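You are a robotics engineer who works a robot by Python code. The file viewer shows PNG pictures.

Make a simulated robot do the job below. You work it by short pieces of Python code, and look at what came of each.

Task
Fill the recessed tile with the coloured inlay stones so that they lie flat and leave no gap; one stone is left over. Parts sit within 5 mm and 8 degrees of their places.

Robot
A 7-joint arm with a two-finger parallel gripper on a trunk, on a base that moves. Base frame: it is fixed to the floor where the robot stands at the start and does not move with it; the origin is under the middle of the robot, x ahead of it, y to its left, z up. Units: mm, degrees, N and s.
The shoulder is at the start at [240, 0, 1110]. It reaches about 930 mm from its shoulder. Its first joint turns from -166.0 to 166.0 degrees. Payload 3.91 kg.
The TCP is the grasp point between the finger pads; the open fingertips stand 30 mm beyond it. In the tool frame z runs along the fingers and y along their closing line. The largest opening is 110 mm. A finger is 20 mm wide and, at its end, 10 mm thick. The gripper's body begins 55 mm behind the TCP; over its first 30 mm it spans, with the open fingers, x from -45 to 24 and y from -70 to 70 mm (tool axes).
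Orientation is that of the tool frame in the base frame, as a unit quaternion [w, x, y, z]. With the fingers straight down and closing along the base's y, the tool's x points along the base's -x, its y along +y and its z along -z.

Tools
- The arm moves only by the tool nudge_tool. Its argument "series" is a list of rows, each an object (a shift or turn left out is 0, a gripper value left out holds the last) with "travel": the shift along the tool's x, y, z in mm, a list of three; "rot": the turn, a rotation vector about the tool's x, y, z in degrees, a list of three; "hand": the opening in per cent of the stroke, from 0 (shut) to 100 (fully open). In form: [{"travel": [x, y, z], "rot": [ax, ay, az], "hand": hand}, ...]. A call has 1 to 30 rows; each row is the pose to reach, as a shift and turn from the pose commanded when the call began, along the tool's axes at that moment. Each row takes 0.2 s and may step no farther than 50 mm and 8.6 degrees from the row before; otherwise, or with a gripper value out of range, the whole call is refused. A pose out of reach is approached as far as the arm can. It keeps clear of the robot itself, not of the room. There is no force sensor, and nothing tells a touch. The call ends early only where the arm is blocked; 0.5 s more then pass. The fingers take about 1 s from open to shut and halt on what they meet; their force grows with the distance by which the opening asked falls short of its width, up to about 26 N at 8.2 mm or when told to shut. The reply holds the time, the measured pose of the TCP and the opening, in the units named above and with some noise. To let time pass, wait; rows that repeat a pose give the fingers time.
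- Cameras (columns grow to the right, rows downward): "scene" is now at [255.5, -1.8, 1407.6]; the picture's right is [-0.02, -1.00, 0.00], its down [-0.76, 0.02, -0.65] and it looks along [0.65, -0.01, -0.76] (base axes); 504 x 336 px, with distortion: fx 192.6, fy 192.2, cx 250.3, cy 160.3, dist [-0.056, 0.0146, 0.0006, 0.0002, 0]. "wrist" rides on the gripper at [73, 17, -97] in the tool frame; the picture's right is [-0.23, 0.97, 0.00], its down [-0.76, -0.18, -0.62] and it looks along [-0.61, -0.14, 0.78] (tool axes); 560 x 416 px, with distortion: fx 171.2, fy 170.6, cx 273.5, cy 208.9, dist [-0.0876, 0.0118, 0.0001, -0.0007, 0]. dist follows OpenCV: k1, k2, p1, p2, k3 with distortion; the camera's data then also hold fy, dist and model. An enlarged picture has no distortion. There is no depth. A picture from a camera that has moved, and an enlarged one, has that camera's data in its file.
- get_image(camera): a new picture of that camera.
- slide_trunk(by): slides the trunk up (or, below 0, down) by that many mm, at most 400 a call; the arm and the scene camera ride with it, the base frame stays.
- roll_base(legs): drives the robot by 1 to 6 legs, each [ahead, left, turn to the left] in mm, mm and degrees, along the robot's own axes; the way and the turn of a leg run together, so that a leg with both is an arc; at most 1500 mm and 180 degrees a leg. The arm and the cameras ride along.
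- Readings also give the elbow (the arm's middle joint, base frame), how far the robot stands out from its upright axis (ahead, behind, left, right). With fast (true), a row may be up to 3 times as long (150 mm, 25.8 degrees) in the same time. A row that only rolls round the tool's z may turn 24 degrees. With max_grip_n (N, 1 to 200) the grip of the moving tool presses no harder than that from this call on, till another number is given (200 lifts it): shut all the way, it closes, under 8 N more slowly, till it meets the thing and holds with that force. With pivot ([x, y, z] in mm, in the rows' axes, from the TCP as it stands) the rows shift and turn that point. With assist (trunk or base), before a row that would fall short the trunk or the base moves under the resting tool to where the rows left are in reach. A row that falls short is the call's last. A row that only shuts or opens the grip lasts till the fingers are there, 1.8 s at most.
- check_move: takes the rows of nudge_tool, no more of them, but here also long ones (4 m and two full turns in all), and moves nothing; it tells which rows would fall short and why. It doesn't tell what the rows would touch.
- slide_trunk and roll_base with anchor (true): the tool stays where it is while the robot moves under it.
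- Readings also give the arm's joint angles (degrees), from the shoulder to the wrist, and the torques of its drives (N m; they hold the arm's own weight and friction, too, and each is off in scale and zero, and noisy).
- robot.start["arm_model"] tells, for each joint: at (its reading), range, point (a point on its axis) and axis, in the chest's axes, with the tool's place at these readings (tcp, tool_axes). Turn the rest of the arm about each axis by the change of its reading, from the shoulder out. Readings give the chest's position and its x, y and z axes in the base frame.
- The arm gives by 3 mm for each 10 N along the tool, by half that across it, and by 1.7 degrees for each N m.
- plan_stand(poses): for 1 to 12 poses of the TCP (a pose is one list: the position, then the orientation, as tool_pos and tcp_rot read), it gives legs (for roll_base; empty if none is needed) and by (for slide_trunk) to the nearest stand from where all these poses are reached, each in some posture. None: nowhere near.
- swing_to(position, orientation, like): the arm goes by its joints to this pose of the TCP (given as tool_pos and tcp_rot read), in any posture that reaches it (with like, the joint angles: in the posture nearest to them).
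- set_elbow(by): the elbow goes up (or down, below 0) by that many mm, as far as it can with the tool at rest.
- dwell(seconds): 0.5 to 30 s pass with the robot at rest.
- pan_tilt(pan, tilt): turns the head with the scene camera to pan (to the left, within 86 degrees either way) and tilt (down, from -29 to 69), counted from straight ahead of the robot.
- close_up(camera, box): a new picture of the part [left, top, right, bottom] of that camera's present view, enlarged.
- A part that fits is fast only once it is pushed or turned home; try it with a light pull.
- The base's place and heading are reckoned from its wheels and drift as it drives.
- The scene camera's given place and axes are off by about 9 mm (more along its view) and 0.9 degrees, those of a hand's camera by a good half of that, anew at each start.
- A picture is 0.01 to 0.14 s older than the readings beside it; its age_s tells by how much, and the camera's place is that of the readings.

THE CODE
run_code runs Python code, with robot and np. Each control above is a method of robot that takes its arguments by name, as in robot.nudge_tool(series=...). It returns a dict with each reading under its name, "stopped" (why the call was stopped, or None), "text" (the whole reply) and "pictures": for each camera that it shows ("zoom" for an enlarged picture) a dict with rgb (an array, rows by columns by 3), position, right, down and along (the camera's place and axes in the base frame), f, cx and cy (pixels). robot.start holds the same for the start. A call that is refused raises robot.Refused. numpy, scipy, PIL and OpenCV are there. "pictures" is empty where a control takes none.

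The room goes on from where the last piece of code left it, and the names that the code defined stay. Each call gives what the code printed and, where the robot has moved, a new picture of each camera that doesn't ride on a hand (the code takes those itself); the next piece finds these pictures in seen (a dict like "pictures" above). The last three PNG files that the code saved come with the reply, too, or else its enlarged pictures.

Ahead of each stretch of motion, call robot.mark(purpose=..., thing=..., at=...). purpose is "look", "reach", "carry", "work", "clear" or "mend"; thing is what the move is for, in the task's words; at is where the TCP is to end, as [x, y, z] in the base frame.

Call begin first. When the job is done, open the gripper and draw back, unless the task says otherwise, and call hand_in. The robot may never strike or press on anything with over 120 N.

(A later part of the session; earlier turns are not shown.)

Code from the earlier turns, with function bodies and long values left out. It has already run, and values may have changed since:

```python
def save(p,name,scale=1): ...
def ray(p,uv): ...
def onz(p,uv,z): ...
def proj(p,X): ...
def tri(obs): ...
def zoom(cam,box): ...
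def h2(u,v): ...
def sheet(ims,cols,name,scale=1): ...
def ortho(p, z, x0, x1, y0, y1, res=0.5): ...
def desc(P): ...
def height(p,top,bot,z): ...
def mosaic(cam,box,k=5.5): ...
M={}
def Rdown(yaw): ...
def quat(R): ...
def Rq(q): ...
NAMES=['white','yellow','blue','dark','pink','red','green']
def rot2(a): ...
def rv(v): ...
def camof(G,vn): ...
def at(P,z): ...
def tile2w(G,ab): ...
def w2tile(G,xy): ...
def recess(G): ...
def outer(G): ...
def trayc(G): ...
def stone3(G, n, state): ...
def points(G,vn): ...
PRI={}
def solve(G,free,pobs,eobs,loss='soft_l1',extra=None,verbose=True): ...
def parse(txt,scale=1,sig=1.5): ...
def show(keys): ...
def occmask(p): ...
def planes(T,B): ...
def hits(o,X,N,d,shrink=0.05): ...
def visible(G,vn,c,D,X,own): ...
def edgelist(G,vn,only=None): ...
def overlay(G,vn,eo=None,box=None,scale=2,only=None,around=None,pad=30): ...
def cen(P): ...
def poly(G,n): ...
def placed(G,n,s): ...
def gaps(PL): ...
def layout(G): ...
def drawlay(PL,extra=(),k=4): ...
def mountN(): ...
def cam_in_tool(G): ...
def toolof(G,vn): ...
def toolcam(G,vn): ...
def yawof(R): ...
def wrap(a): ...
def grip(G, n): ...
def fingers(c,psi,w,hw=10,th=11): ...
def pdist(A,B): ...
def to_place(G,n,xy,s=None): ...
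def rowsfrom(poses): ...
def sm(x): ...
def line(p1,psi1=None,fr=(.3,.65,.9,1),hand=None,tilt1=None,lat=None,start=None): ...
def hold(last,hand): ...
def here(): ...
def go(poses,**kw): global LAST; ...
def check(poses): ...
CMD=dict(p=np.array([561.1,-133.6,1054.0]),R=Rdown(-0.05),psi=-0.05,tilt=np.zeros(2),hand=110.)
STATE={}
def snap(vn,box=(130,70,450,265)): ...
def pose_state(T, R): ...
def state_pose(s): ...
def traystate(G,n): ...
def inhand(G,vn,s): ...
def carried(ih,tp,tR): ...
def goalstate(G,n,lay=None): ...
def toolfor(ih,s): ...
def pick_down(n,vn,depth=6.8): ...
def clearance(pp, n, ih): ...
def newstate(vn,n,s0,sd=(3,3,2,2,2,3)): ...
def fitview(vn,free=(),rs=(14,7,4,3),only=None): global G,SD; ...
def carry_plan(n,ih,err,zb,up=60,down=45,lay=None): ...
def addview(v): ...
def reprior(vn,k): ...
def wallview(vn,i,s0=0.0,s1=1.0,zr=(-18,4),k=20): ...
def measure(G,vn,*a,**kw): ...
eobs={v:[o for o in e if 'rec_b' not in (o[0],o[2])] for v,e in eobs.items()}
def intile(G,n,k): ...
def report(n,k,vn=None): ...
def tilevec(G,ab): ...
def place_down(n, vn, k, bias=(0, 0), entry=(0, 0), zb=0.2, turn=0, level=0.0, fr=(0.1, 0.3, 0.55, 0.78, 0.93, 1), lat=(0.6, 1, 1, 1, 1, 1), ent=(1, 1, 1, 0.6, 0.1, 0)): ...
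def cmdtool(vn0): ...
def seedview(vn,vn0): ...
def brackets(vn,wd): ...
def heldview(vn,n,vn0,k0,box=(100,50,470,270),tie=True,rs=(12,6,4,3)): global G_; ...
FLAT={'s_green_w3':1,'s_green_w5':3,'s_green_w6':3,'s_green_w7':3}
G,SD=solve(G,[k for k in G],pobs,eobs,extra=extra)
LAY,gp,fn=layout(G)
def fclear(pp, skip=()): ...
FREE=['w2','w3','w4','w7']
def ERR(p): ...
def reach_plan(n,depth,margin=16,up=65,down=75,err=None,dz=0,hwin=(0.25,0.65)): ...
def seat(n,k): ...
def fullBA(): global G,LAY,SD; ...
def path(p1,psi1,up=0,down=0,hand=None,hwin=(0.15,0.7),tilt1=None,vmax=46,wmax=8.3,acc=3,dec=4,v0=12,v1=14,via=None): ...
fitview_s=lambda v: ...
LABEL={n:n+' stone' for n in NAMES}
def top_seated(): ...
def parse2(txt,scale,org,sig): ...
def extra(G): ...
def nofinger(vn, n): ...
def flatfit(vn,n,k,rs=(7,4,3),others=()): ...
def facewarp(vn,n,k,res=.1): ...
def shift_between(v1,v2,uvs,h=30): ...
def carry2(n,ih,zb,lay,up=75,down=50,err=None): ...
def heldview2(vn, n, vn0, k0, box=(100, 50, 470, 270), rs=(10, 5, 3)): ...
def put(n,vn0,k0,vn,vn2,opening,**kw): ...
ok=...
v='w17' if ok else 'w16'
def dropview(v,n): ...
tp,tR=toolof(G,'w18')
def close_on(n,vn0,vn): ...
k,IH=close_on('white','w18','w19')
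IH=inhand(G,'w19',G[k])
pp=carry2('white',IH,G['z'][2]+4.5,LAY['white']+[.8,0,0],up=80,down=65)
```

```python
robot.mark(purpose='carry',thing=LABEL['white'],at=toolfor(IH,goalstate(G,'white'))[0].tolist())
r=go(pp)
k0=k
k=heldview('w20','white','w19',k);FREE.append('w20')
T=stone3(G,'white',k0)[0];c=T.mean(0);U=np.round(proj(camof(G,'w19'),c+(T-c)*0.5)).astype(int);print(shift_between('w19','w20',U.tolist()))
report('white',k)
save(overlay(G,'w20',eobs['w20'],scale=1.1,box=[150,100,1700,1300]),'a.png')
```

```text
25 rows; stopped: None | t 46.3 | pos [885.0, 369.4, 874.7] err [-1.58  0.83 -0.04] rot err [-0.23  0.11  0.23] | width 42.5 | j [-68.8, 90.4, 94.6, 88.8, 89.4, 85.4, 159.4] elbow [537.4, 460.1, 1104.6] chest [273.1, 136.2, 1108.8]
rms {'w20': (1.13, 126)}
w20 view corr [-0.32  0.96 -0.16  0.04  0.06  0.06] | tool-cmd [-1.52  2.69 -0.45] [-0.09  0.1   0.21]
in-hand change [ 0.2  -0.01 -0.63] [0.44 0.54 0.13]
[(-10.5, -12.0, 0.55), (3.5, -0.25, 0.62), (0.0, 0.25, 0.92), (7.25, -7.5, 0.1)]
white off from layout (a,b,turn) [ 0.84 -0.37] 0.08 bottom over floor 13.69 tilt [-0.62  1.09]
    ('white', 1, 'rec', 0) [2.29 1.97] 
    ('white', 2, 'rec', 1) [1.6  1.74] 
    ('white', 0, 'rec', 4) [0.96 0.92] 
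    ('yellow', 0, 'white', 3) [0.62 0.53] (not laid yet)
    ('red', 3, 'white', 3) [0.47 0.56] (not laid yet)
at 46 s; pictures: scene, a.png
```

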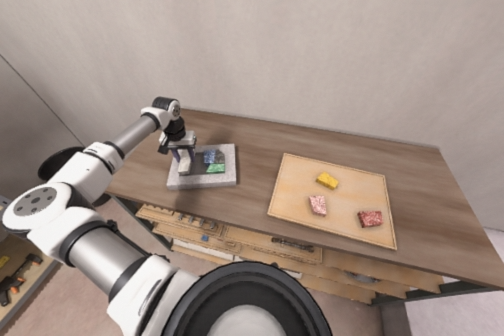

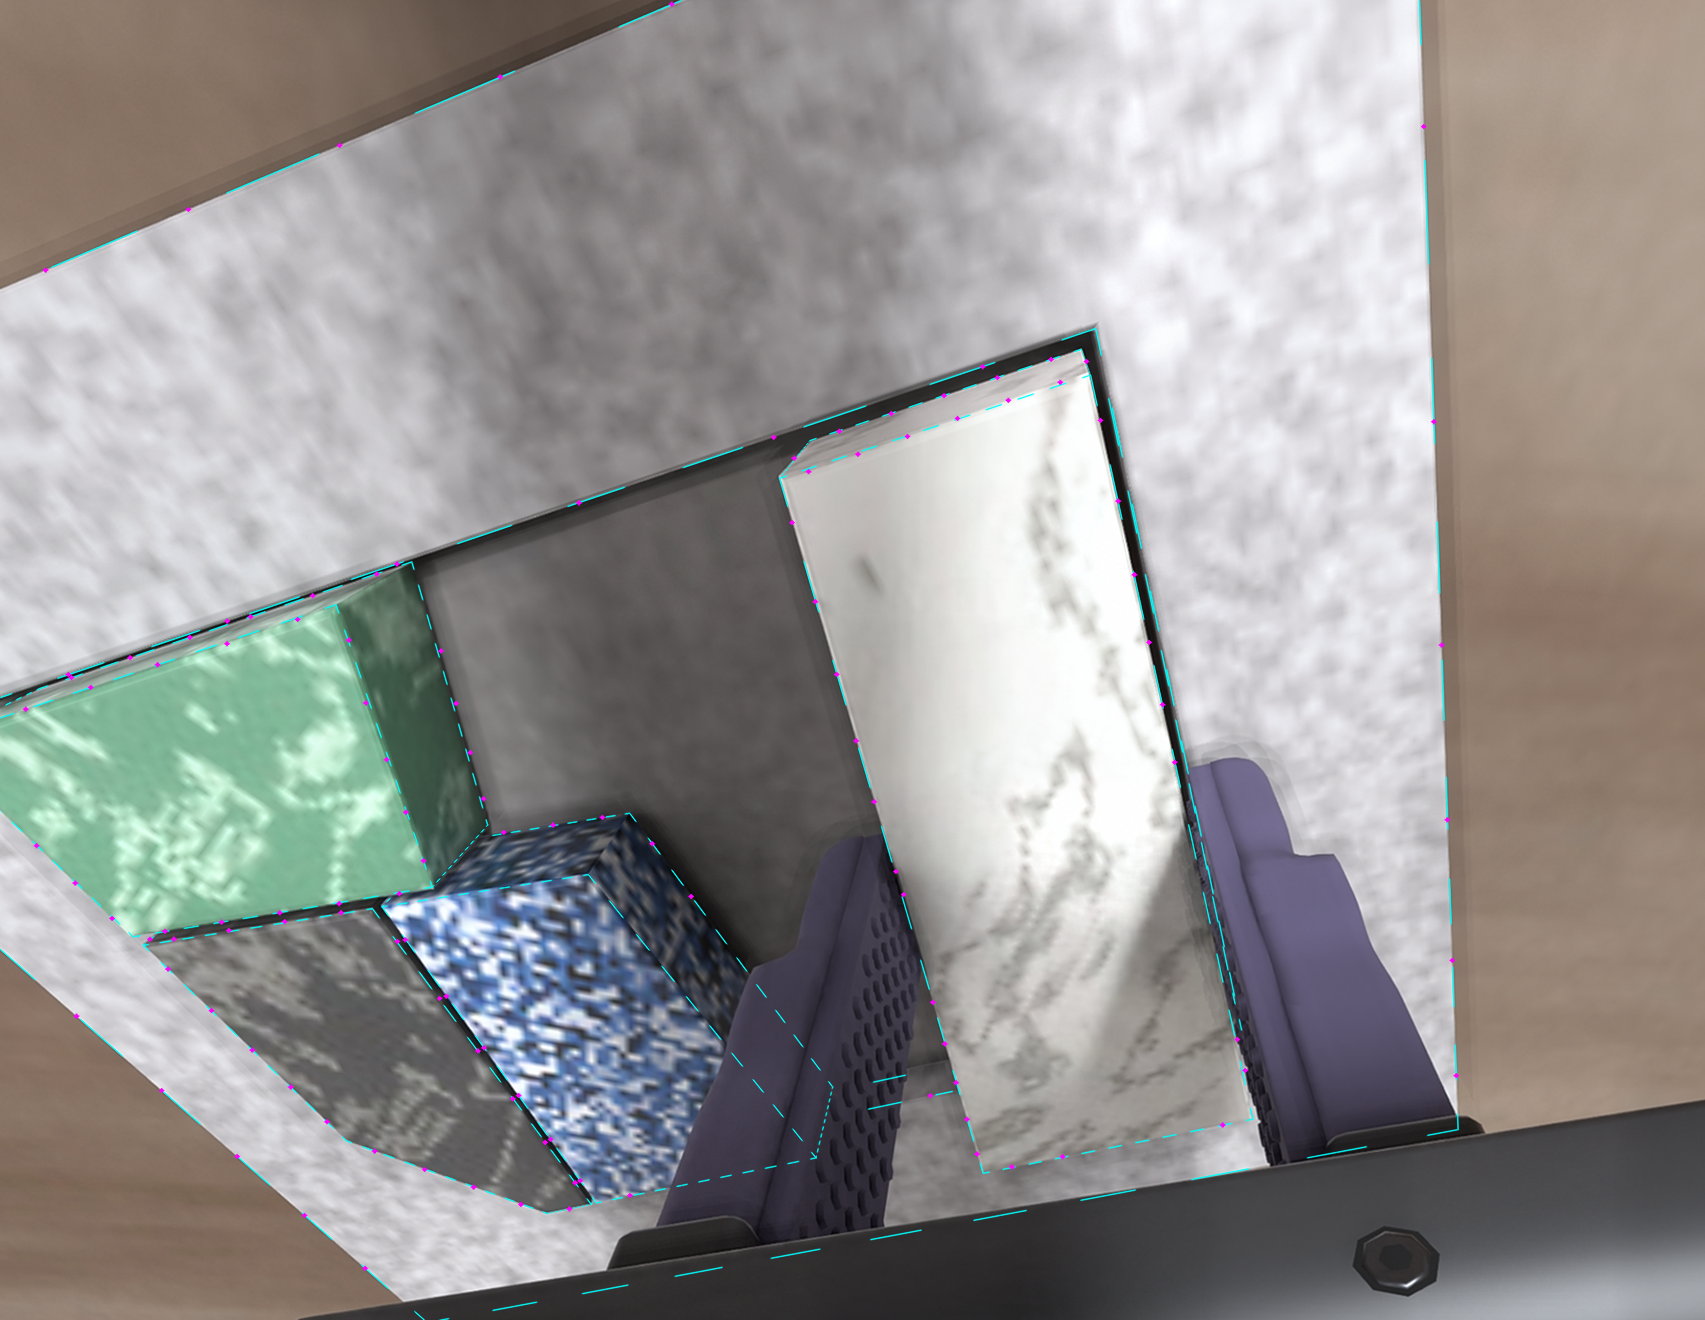

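```python
print(shift_between('w19','w20',[(941,618),(1105,560),(1105,827),(1130,1075),(1070,1120)],h=26))
kfit=G[k].copy()
G[k]=carried(inhand(G,'w19',G[k0]),*toolof(G,'w20'));report('white',k)
save(overlay(G,'w20',None,scale=1.6,box=[800,350,1400,1250]),'a.png')
```

```text
[(0.0, 0.25, 0.96), (-0.25, 0.0, 0.95), (-0.25, 0.25, 0.86), (-0.25, 1.5, 0.13), (0.5, 0.0, 0.82)]
white off from layout (a,b,turn) [ 0.84 -0.17] 0.21 bottom over floor 13.06 tilt [-0.17  0.56]
    ('white', 1, 'rec', 0) [2.43 1.83] 
    ('white', 2, 'rec', 1) [1.44 1.47] 
    ('white', 0, 'rec', 4) [1.18 1.07] 
    ('yellow', 0, 'white', 3) [0.63 0.69] (not laid yet)
    ('red', 3, 'white', 3) [0.37 0.57] (not laid yet)
at 46 s; pictures: a.png
```

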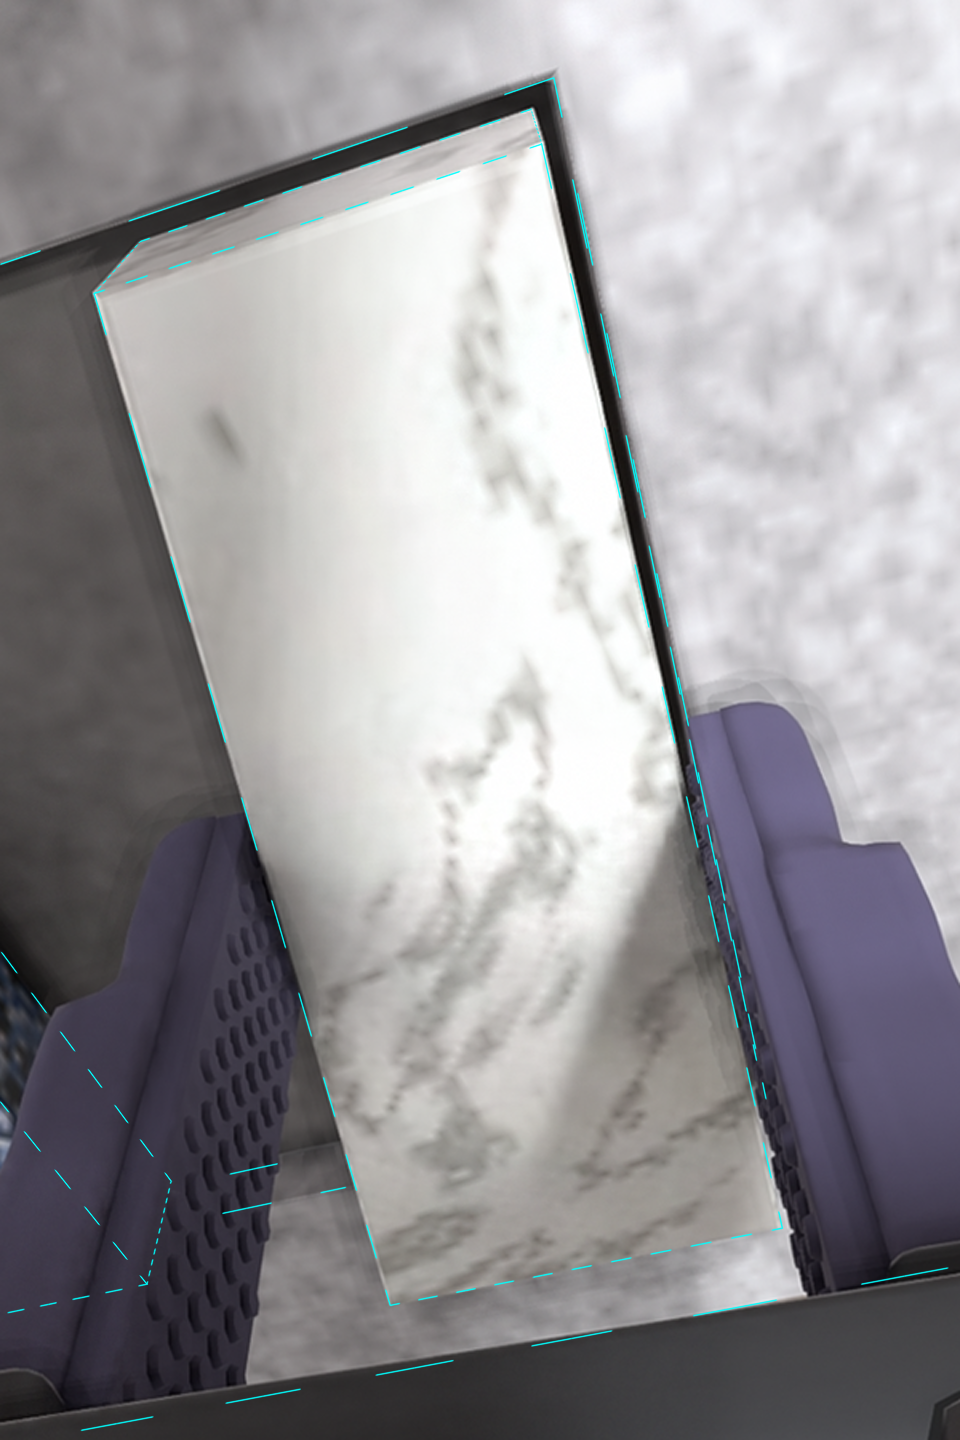

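```python
k,ok=put('white','w20',k,'w21','w22',51,bias=(-.6,0.05),entry=(1.2,0),turn=0,zb=0.35,level=0,fr=(.13,.36,.6,.8,.93,1),lat=(.7,1,1,1,1,1),ent=(1,1,.9,.45,.1,0))
v='w22' if ok else 'w21'
save(overlay(G,v,eobs.get(v),scale=1.1,box=[150,100,1700,1300]),'a.png')
```

```text
move [  0.12   1.44 -12.71] turn [-0.   -0.   -0.21]
6 rows; stopped: None | t 47.7 | pos [884.8, 371.1, 863.0] err [-1.91  1.1   0.97] rot err [-0.23 -0.    0.44] | width 42.5 | j [-68.8, 89.5, 95.5, 88.5, 90.2, 84.4, 159.5] elbow [537.0, 459.5, 1103.2] chest [273.1, 136.2, 1108.9]
slip in hand, px [(-12.0, 12.0, 0.53), (0.25, -1.0, 0.78), (0.0, 0.0, 0.95), (0.0, 0.0, 0.96)]
white off from layout (a,b,turn) [-0.37  0.03] 0.25 bottom over floor 0.5 tilt [-0.18  0.49]
    ('white', 1, 'rec', 0) [1.25 0.58] 
    ('white', 2, 'rec', 1) [1.26 1.25] 
    ('white', 0, 'rec', 4) [1.38 1.25] 
    ('yellow', 0, 'white', 3) [1.86 1.96] (not laid yet)
    ('red', 3, 'white', 3) [1.55 1.79] (not laid yet)
held back by [-0.05 -0.21  0.16] torques [0.74, 24.0, -8.39, 1.02, -0.07, -0.05, -0.18]
1 rows; stopped: None | t 48.5 | pos [885.1, 371.4, 863.0] err [-1.61  1.4   0.97] rot err [-0.11 -0.11 -0.13] | width 50.8 | j [-68.9, 89.5, 95.6, 88.6, 90.3, 84.4, 160.0] elbow [532.8, 460.5, 1103.3] chest [272.9, 136.1, 1108.9]
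settled by, px [(-2.75, -1.75, 0.47), (1.0, -0.5, 0.71), (-0.75, 0.0, 0.89), (-0.5, -0.25, 0.97)]
rms {'w22': (1.41, 110)}
w22 view corr [ 1.23  1.28  0.27  0.04 -0.04 -0.01] | tool-cmd [-1.7   2.34 -0.34] [-0.04 -0.04 -0.14]
white off from layout (a,b,turn) [-0.11  0.1 ] -0.36 bottom over floor 0.01 tilt [-0.    0.02]
    ('white', 1, 'rec', 0) [0.91 1.45] 
    ('white', 2, 'rec', 1) [0.96 1.47] 
    ('white', 0, 'rec', 4) [1.31 1.54] 
    ('yellow', 0, 'white', 3) [1.65 1.08] (not laid yet)
    ('red', 3, 'white', 3) [1.88 1.6 ] (not laid yet)
at 49 s; pictures: scene, a.png
```

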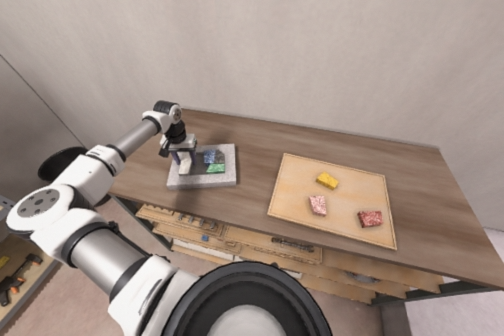

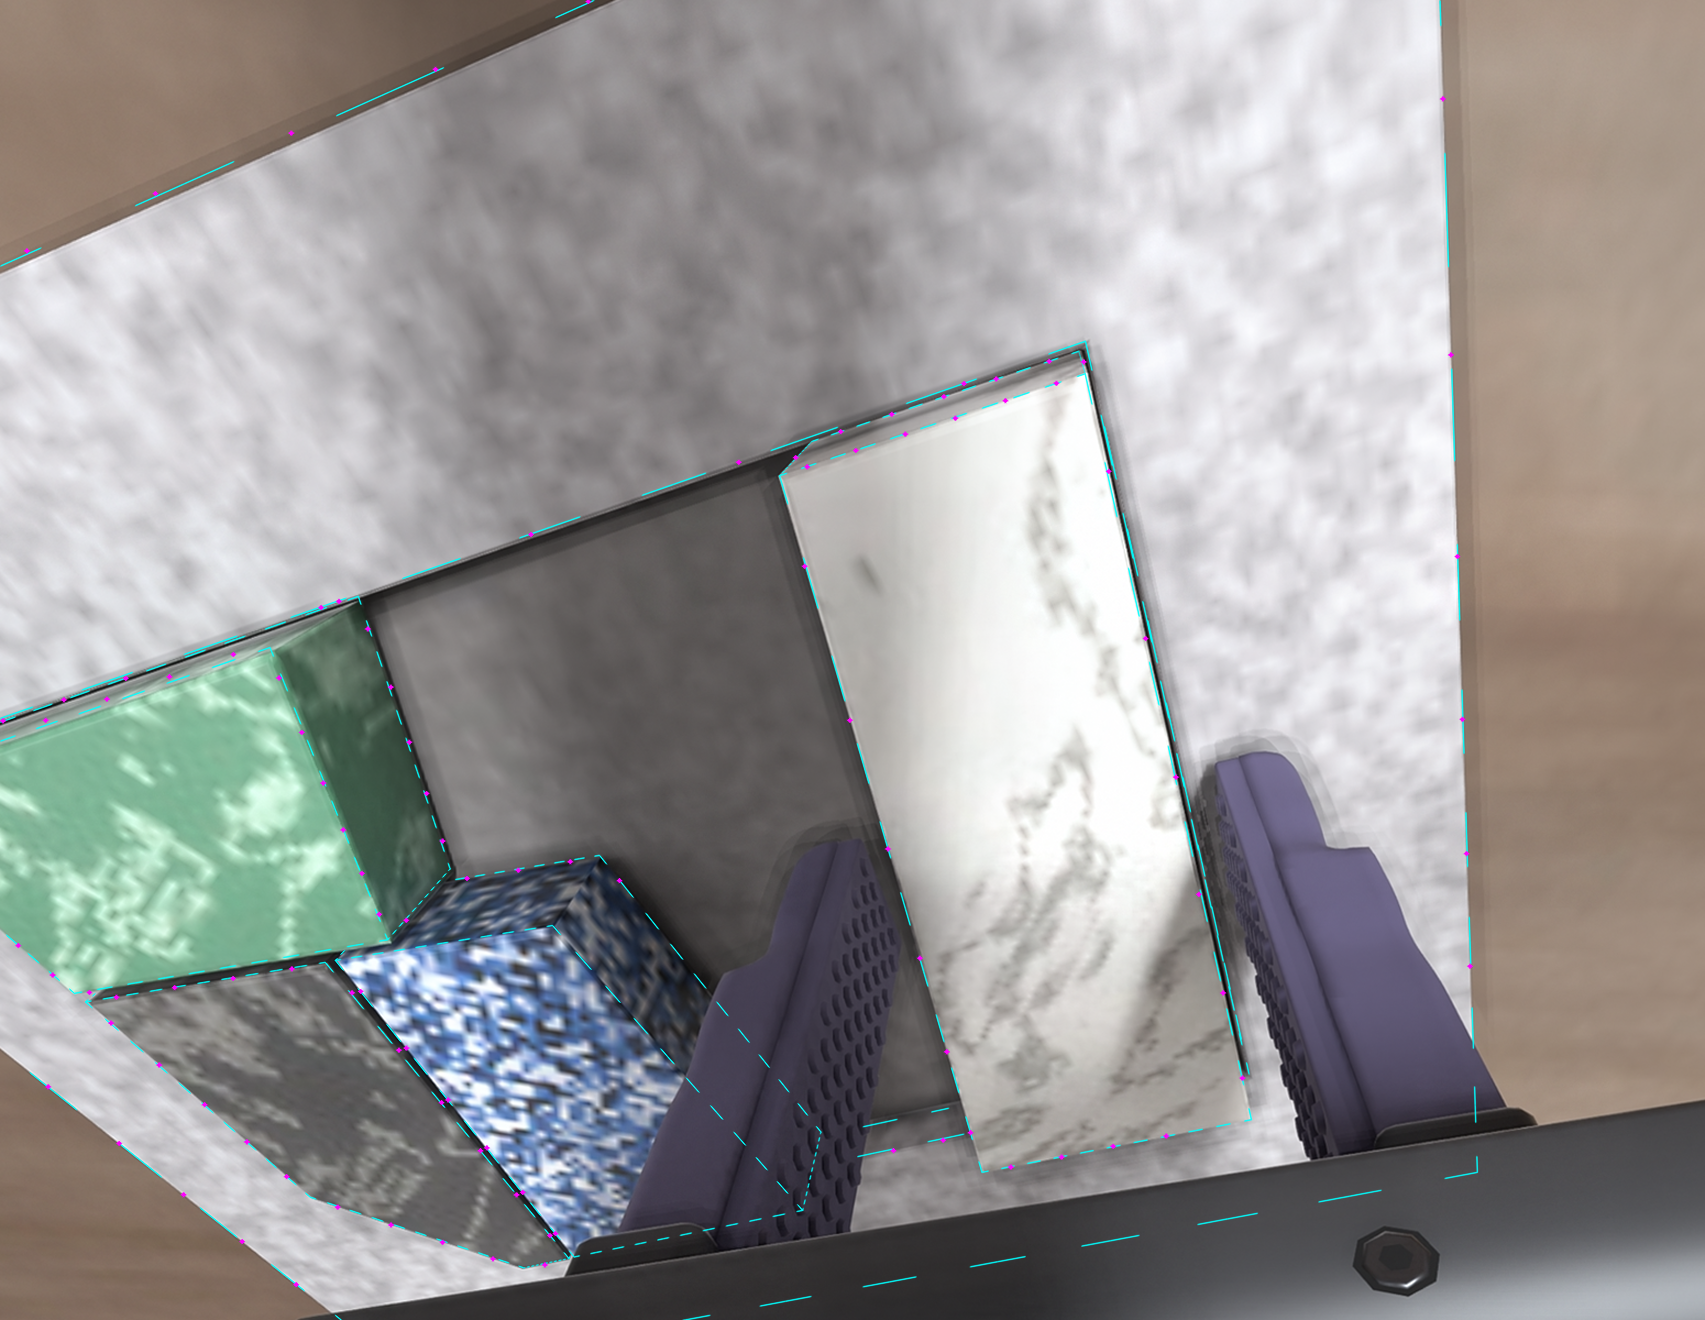

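```python
seat('white',k);dropview('w21','white');FREE.append('w22')
pp=reach_plan('yellow',8.5,margin=16,hwin=(0.25,0.65))
print(len(pp),fclear(pp),check(pp),[q[0].round().tolist() for q in pp[:3]+pp[-5:]],pp[-1][2:4])
assert fclear(pp)[0]>1.5
robot.mark(purpose='reach',thing=LABEL['yellow'],at=pp[-1][0].tolist())
r=go(pp)
snap('w23',(100,50,470,270))
fitview('w23',[],rs=(14,8,4,3))
tp,tR=toolof(G,'w23');print('tool',tp,yawof(tR),'grip',grip(G,'yellow'),'depth',G['z'][0]-(tp[2]-30))
save(overlay(G,'w23',eobs['w23'],scale=.8),'a.png')
```

```text
18 (3.7, 'white', 0) every row is in reach [[887.0, 370.0, 869.0], [887.0, 369.0, 884.0], [881.0, 339.0, 903.0], [799.0, -142.0, 896.0], [795.0, -162.0, 879.0], [795.0, -163.0, 865.0], [795.0, -163.0, 856.0], [795.0, -163.0, 852.0]] (np.float64(83.12485233588981), np.float64(-46.79079044675666))
18 rows; stopped: None | t 52.5 | pos [794.9, -163.0, 852.3] err [-0.24  0.07  0.27] rot err [-0.12  0.3   0.02] | width 83.5 | j [-14.3, 88.5, 96.2, 99.4, 92.3, 84.1, 141.5] elbow [730.5, 190.8, 1096.1] chest [272.6, 136.2, 1108.6]
rms {'w23': (1.11, 52)}
w23 view corr [ 0.66  1.37 -0.11 -0.39  0.23  0.03] | tool-cmd [-0.5   1.28 -0.91] [-0.41  0.45  0.08]
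tool [ 794.65 -161.78  851.11] -46.711267840726485 grip (array([ 794.76, -161.17]), np.float64(-46.79079044675666), np.float64(67.12485233588981), np.float64(90.45828946453875)) depth 8.848399562788586
at 53 s; pictures: scene, a.png
```

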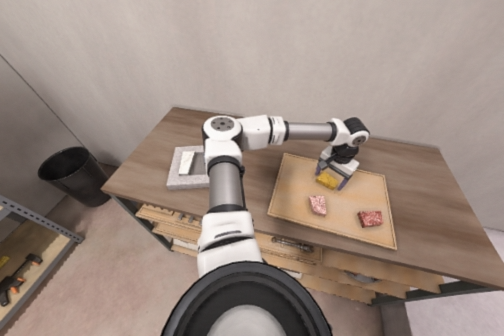

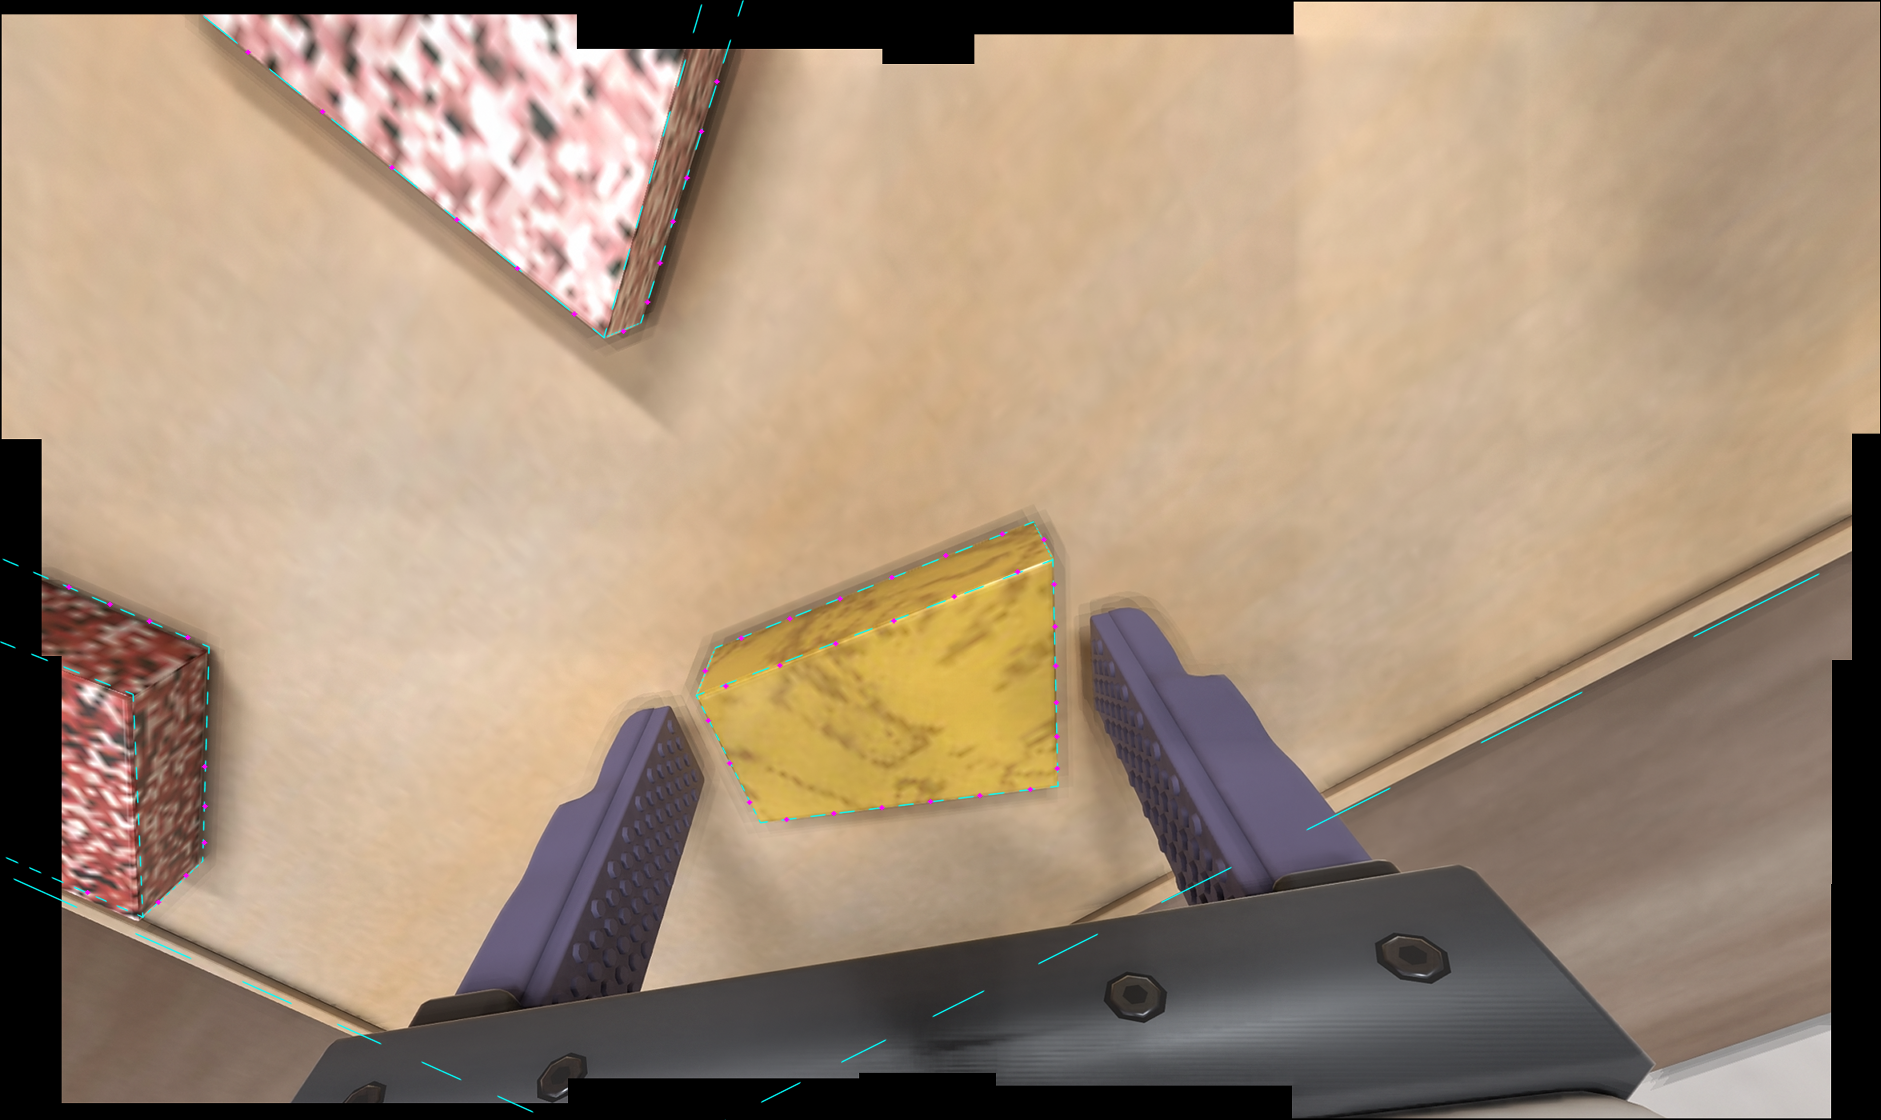

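```python
FREE.append('w23')
k,IH=close_on('yellow','w23','w24')
fullBA()
for v in('w23','w24','w22','w20','w17','w15'): eobs[v]=measure(G,v,3,seg=50)
fullBA();IH=inhand(G,'w24',G[k]);print(*desc(poly(G,'yellow')),G['rec'],G['v_w24'],G['m_wrist'])
for n in STATE: report(n,STATE[n])
save(overlay(G,'w24',eobs['w24'],scale=2,box=[700,550,1500,1150]),'a.png')
pp=carry2('yellow',IH,top_seated()+4,LAY['yellow']+[0,-3,0],up=75,down=50)
print(len(pp),clearance(pp,'yellow',IH),clearance(pp[:-3],'yellow',IH),check(pp),[q[0].round(1).tolist() for q in pp[:3]+pp[-7:]],pp[-1][3])
```

```text
1 rows; stopped: None | t 53.8 | pos [794.9, -163.0, 852.4] err [-0.24  0.07  0.37] rot err [-0.12  0.3   0.02] | width 66.7 | j [-14.3, 88.5, 96.2, 99.4, 92.3, 84.1, 141.5] elbow [730.5, 190.8, 1096.1] chest [272.6, 136.3, 1108.6]
rms {'w24': (1.06, 52)}
w24 view corr [ 1.19  1.54  0.61 -0.37  0.38  0.05] | tool-cmd [-0.2   1.57 -0.2 ] [-0.4   0.59  0.09]
stone moved [-0.16 -0.57  0.18  0.03  0.06  0.54] grip depth 8.309424566297452
BA z [830.23 810.07 829.05 820.87 800.21 811.95] gaps [1.3  1.33] 0.2 0.07
BA z [830.23 810.03 829.06 820.86 800.22 811.94] gaps [1.3  1.34] 0.21 0.07
L [64.1, 32.8, 69.4, 48.3] ang [89.5, 96.8, 96.3, 77.4] A 2683 c [794.9, -161.7] [171.23 116.29  25.4   30.26] [ 0.83  0.8   0.56 -0.29  0.3   0.01] [-2.18  1.99 -5.18  0.04  0.26  0.1  -0.04]
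green off from layout (a,b,turn) [ 0.78 -0.11] 0.37 bottom over floor 0.06 tilt [-0.02 -0.02]
    ('green', 1, 'rec', 3) [0.75 0.19] 
    ('green', 2, 'rec', 4) [1.24 1.08] 
    ('dark', 3, 'green', 0) [1.75 1.95] 
    ('red', 1, 'green', 3) [2.03 2.24] (not laid yet)
    ('blue', 1, 'green', 0) [1.88 1.96] 
dark off from layout (a,b,turn) [0.2  0.54] 0.27 bottom over floor -0.05 tilt [-0.01 -0.05]
    ('dark', 1, 'rec', 2) [0.93 0.84] 
    ('dark', 2, 'rec', 3) [1.13 0.89] 
    ('dark', 0, 'rec', 1) [0.76 0.71] 
    ('blue', 0, 'dark', 4) [1.3  1.66] 
    ('dark', 3, 'green', 0) [1.75 1.95] 
blue off from layout (a,b,turn) [0.08 0.32] 0.09 bottom over floor 0.01 tilt [0.   0.02]
    ('blue', 3, 'rec', 1) [1.07 1.  ] 
    ('blue', 2, 'yellow', 2) [1.56 1.37] (not laid yet)
    ('blue', 0, 'dark', 4) [1.3  1.66] 
    ('blue', 1, 'red', 0) [1.67 1.63] (not laid yet)
    ('blue', 1, 'green', 0) [1.88 1.96] 
white off from layout (a,b,turn) [-0.19  0.07] -0.46 bottom over floor -0.02 tilt [0.   0.04]
    ('white', 1, 'rec', 0) [0.68 1.48] 
    ('white', 2, 'rec', 1) [0.96 1.55] 
    ('white', 0, 'rec', 4) [1.28 1.52] 
    ('yellow', 0, 'white', 3) [1.64 1.02] (not laid yet)
    ('red', 3, 'white', 3) [1.95 1.53] (not laid yet)
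23 (np.float64(4.5), 'blue', 22) (np.float64(16.6), 'blue', 19) every row is in reach [[795.1, -163.1, 859.6], [795.3, -162.5, 874.7], [799.6, -143.6, 895.7], [893.1, 264.1, 927.6], [899.8, 293.2, 924.6], [906.4, 322.1, 914.8], [907.1, 325.2, 899.7], [907.1, 325.2, 892.2], [907.1, 325.2, 889.0], [907.1, 325.2, 887.7]] 90.1205781242731
at 54 s; pictures: scene, a.png
```

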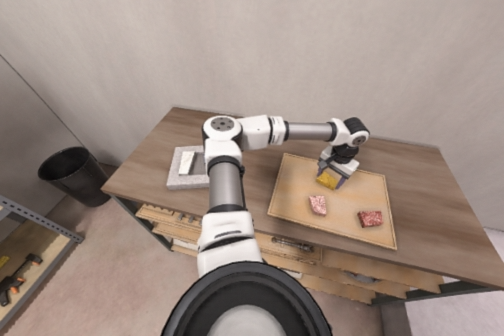

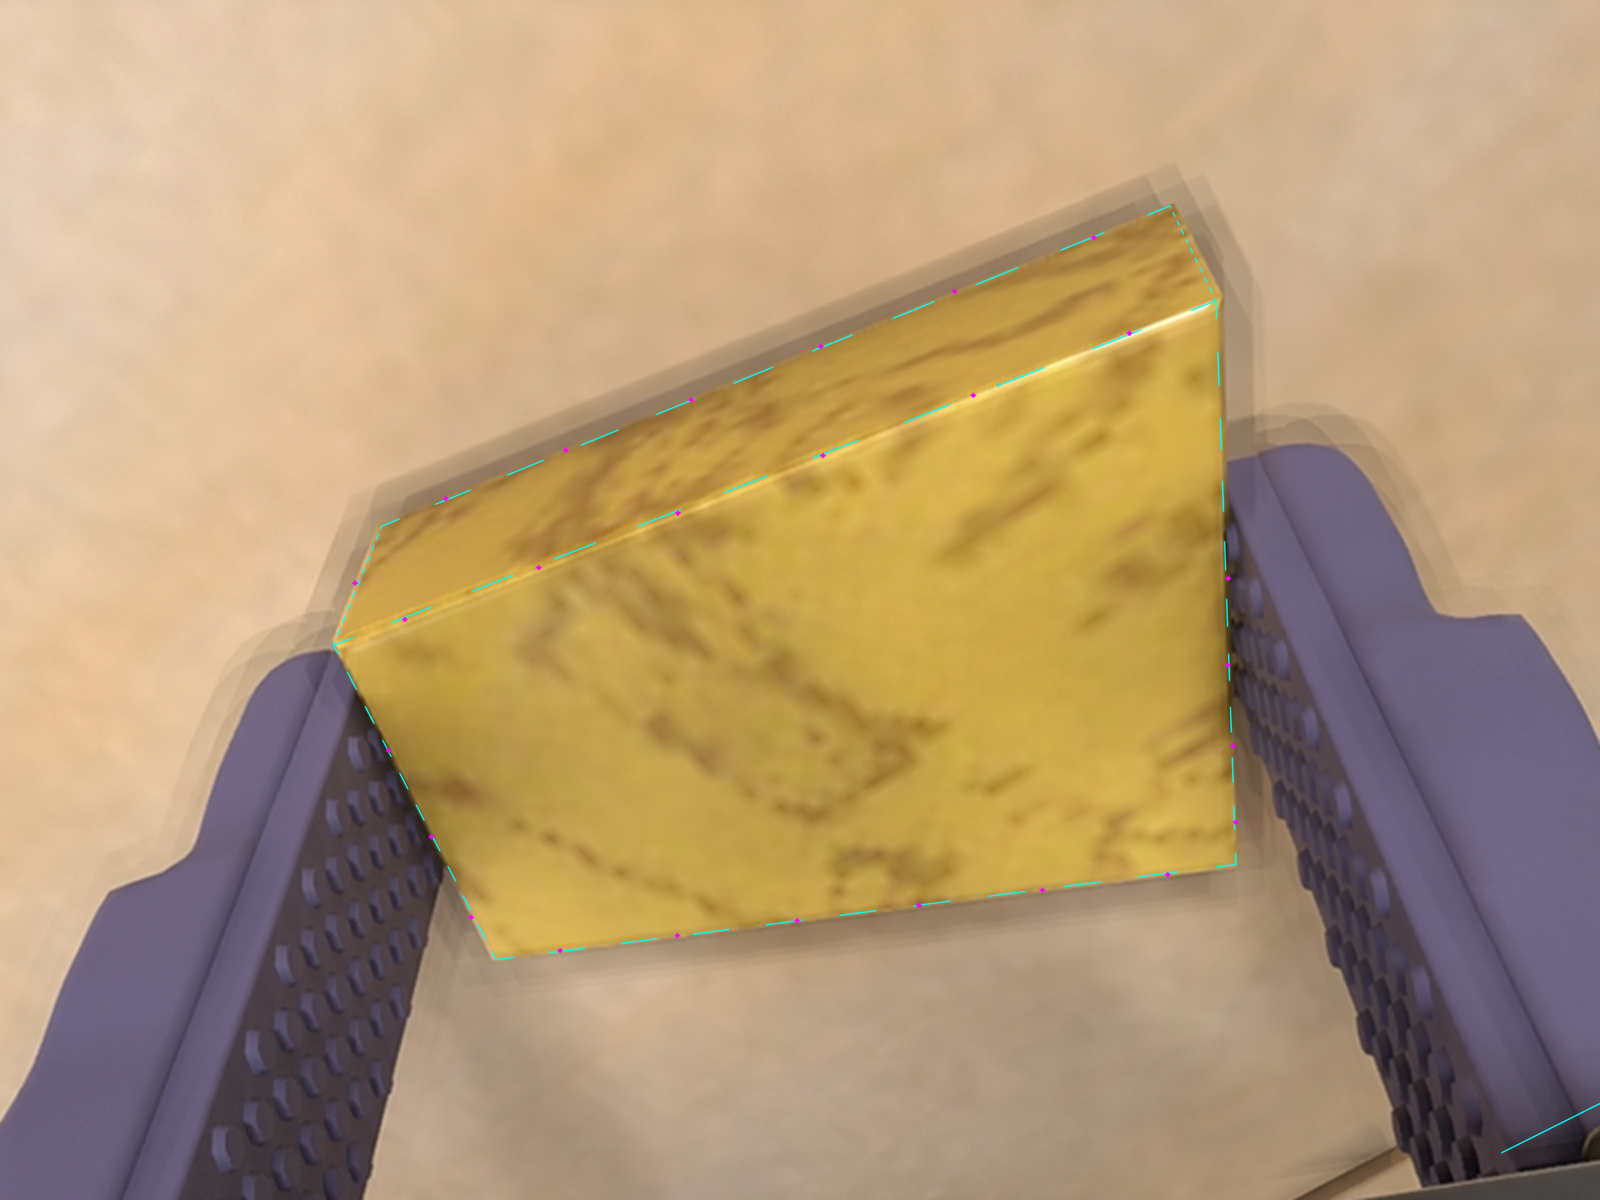

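```python
robot.mark(purpose='carry',thing=LABEL['yellow'],at=toolfor(IH,goalstate(G,'yellow'))[0].tolist())
r=go(pp)
k0=k
k=heldview('w25','yellow','w24',k);FREE.append('w25')
print(shift_between('w24','w25',[(1030,900),(1110,925),(1240,815),(1260,940)],h=26))
report('yellow',k)
kfit=G[k].copy()
G[k]=carried(inhand(G,'w24',G[k0]),*toolof(G,'w25'));report('yellow',k);G[k]=kfit
save(overlay(G,'w25',eobs['w25'],scale=1.2,box=[400,150,1800,1300]),'a.png')
```

```text
23 rows; stopped: None | t 58.6 | pos [905.7, 325.2, 888.0] err [-1.44  0.03  0.31] rot err [-0.08 -0.08  0.12] | width 66.7 | j [-63.7, 92.4, 94.6, 88.5, 87.6, 85.4, 65.2] elbow [562.9, 442.7, 1119.5] chest [274.0, 136.5, 1107.5]
rms {'w25': (1.25, 127)}
w25 view corr [-0.39  1.26 -0.99 -0.06  0.11  0.09] | tool-cmd [-1.51  2.17 -0.81] [-0.06  0.03  0.01]
in-hand change [ 0.66  0.1  -1.  ] [0.1  0.4  0.14]
[(-0.25, 0.0, 0.92), (0.5, 0.0, 0.91), (0.0, -0.25, 0.94), (0.0, 0.0, 0.96)]
yellow off from layout (a,b,turn) [ 0.67 -3.35] -0.13 bottom over floor 25.32 tilt [-0.36  0.52]
    ('yellow', 1, 'rec', 1) [4.64 4.71] 
    ('yellow', 0, 'white', 3) [2.66 2.18] 
    ('yellow', 3, 'red', 0) [-1.98 -1.82] (not laid yet)
    ('blue', 2, 'yellow', 2) [1.35 1.01] 
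yellow off from layout (a,b,turn) [ 0.01 -3.21] 0.01 bottom over floor 24.33 tilt [0.03 0.62]
    ('yellow', 1, 'rec', 1) [4.54 4.52] 
    ('yellow', 0, 'white', 3) [2.07 1.43] 
    ('yellow', 3, 'red', 0) [-1.84 -1.8 ] (not laid yet)
    ('blue', 2, 'yellow', 2) [1.89 1.72]
at 59 s; pictures: scene, a.png
```

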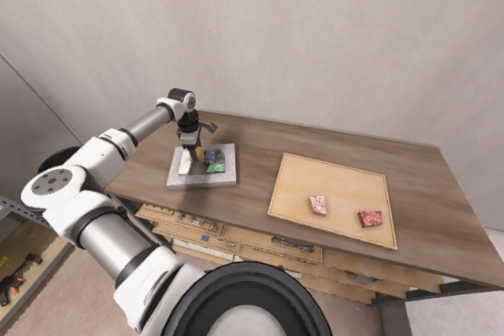

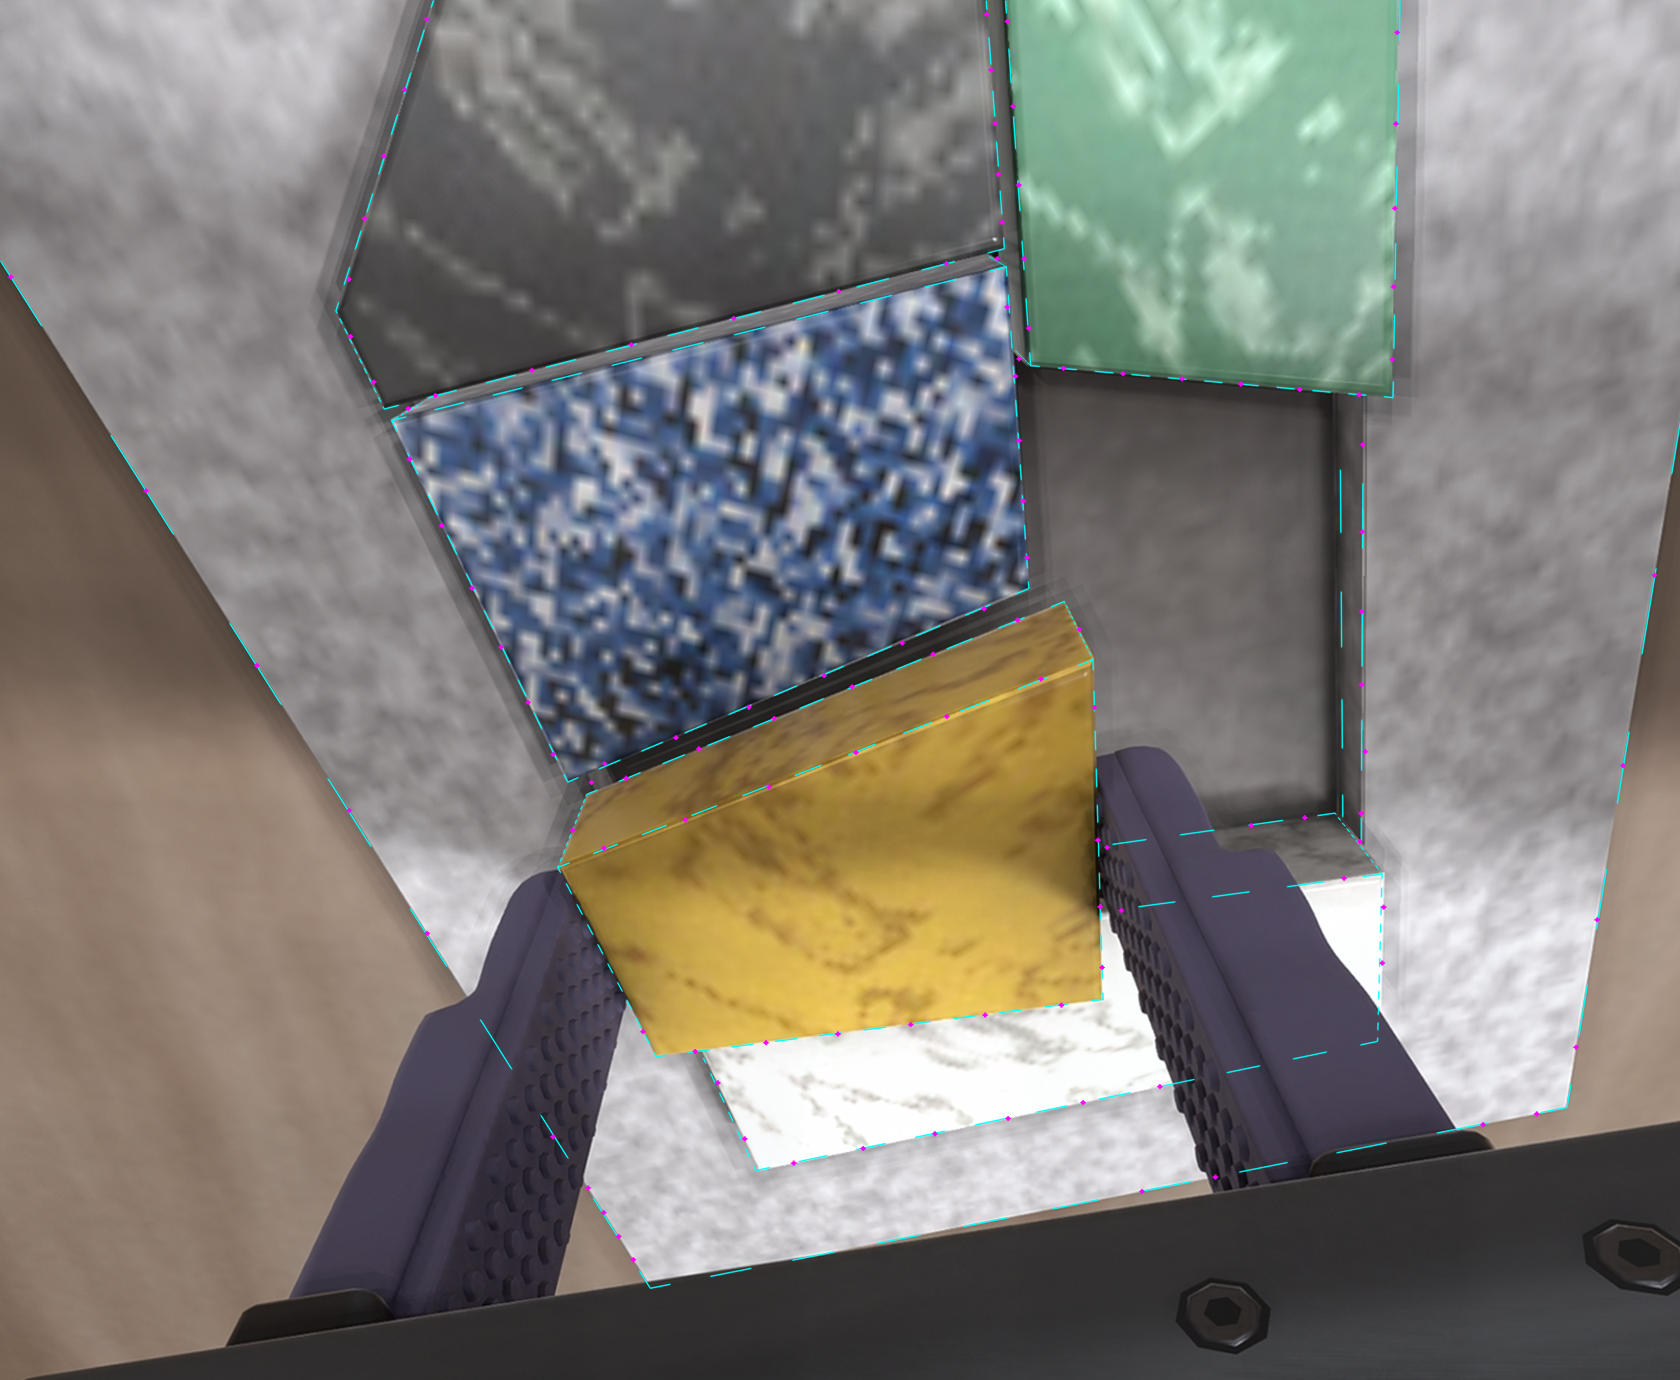

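```python
for v in('w23','w24'): eobs[v]=measure(G,v,5,seg=50)
fullBA()
print(*desc(poly(G,'yellow')));report('yellow',k)
a=inhand(G,'w24',G[k0]);b=inhand(G,'w25',G[k]);print(a[0],b[0])
save(overlay(G,'w24',eobs['w24'],scale=2,box=[700,550,1500,1150]),'a.png')
```

```text
BA z [830.22 810.01 829.12 820.92 800.28 811.95] gaps [1.29 1.34] 0.22 0.07
L [64.1, 32.8, 69.4, 48.4] ang [89.5, 96.8, 96.4, 77.3] A 2682 c [794.9, -161.7]
yellow off from layout (a,b,turn) [ 0.61 -3.35] -0.16 bottom over floor 25.22 tilt [-0.17  0.56]
    ('yellow', 1, 'rec', 1) [4.6  4.72] 
    ('yellow', 0, 'white', 3) [2.61 2.2 ] 
    ('yellow', 3, 'red', 0) [-1.99 -1.81] (not laid yet)
    ('blue', 2, 'yellow', 2) [1.34 1.11] 
[ 0.01  0.44 41.27] [ 0.26  0.43 40.89]
at 59 s; pictures: a.png
```

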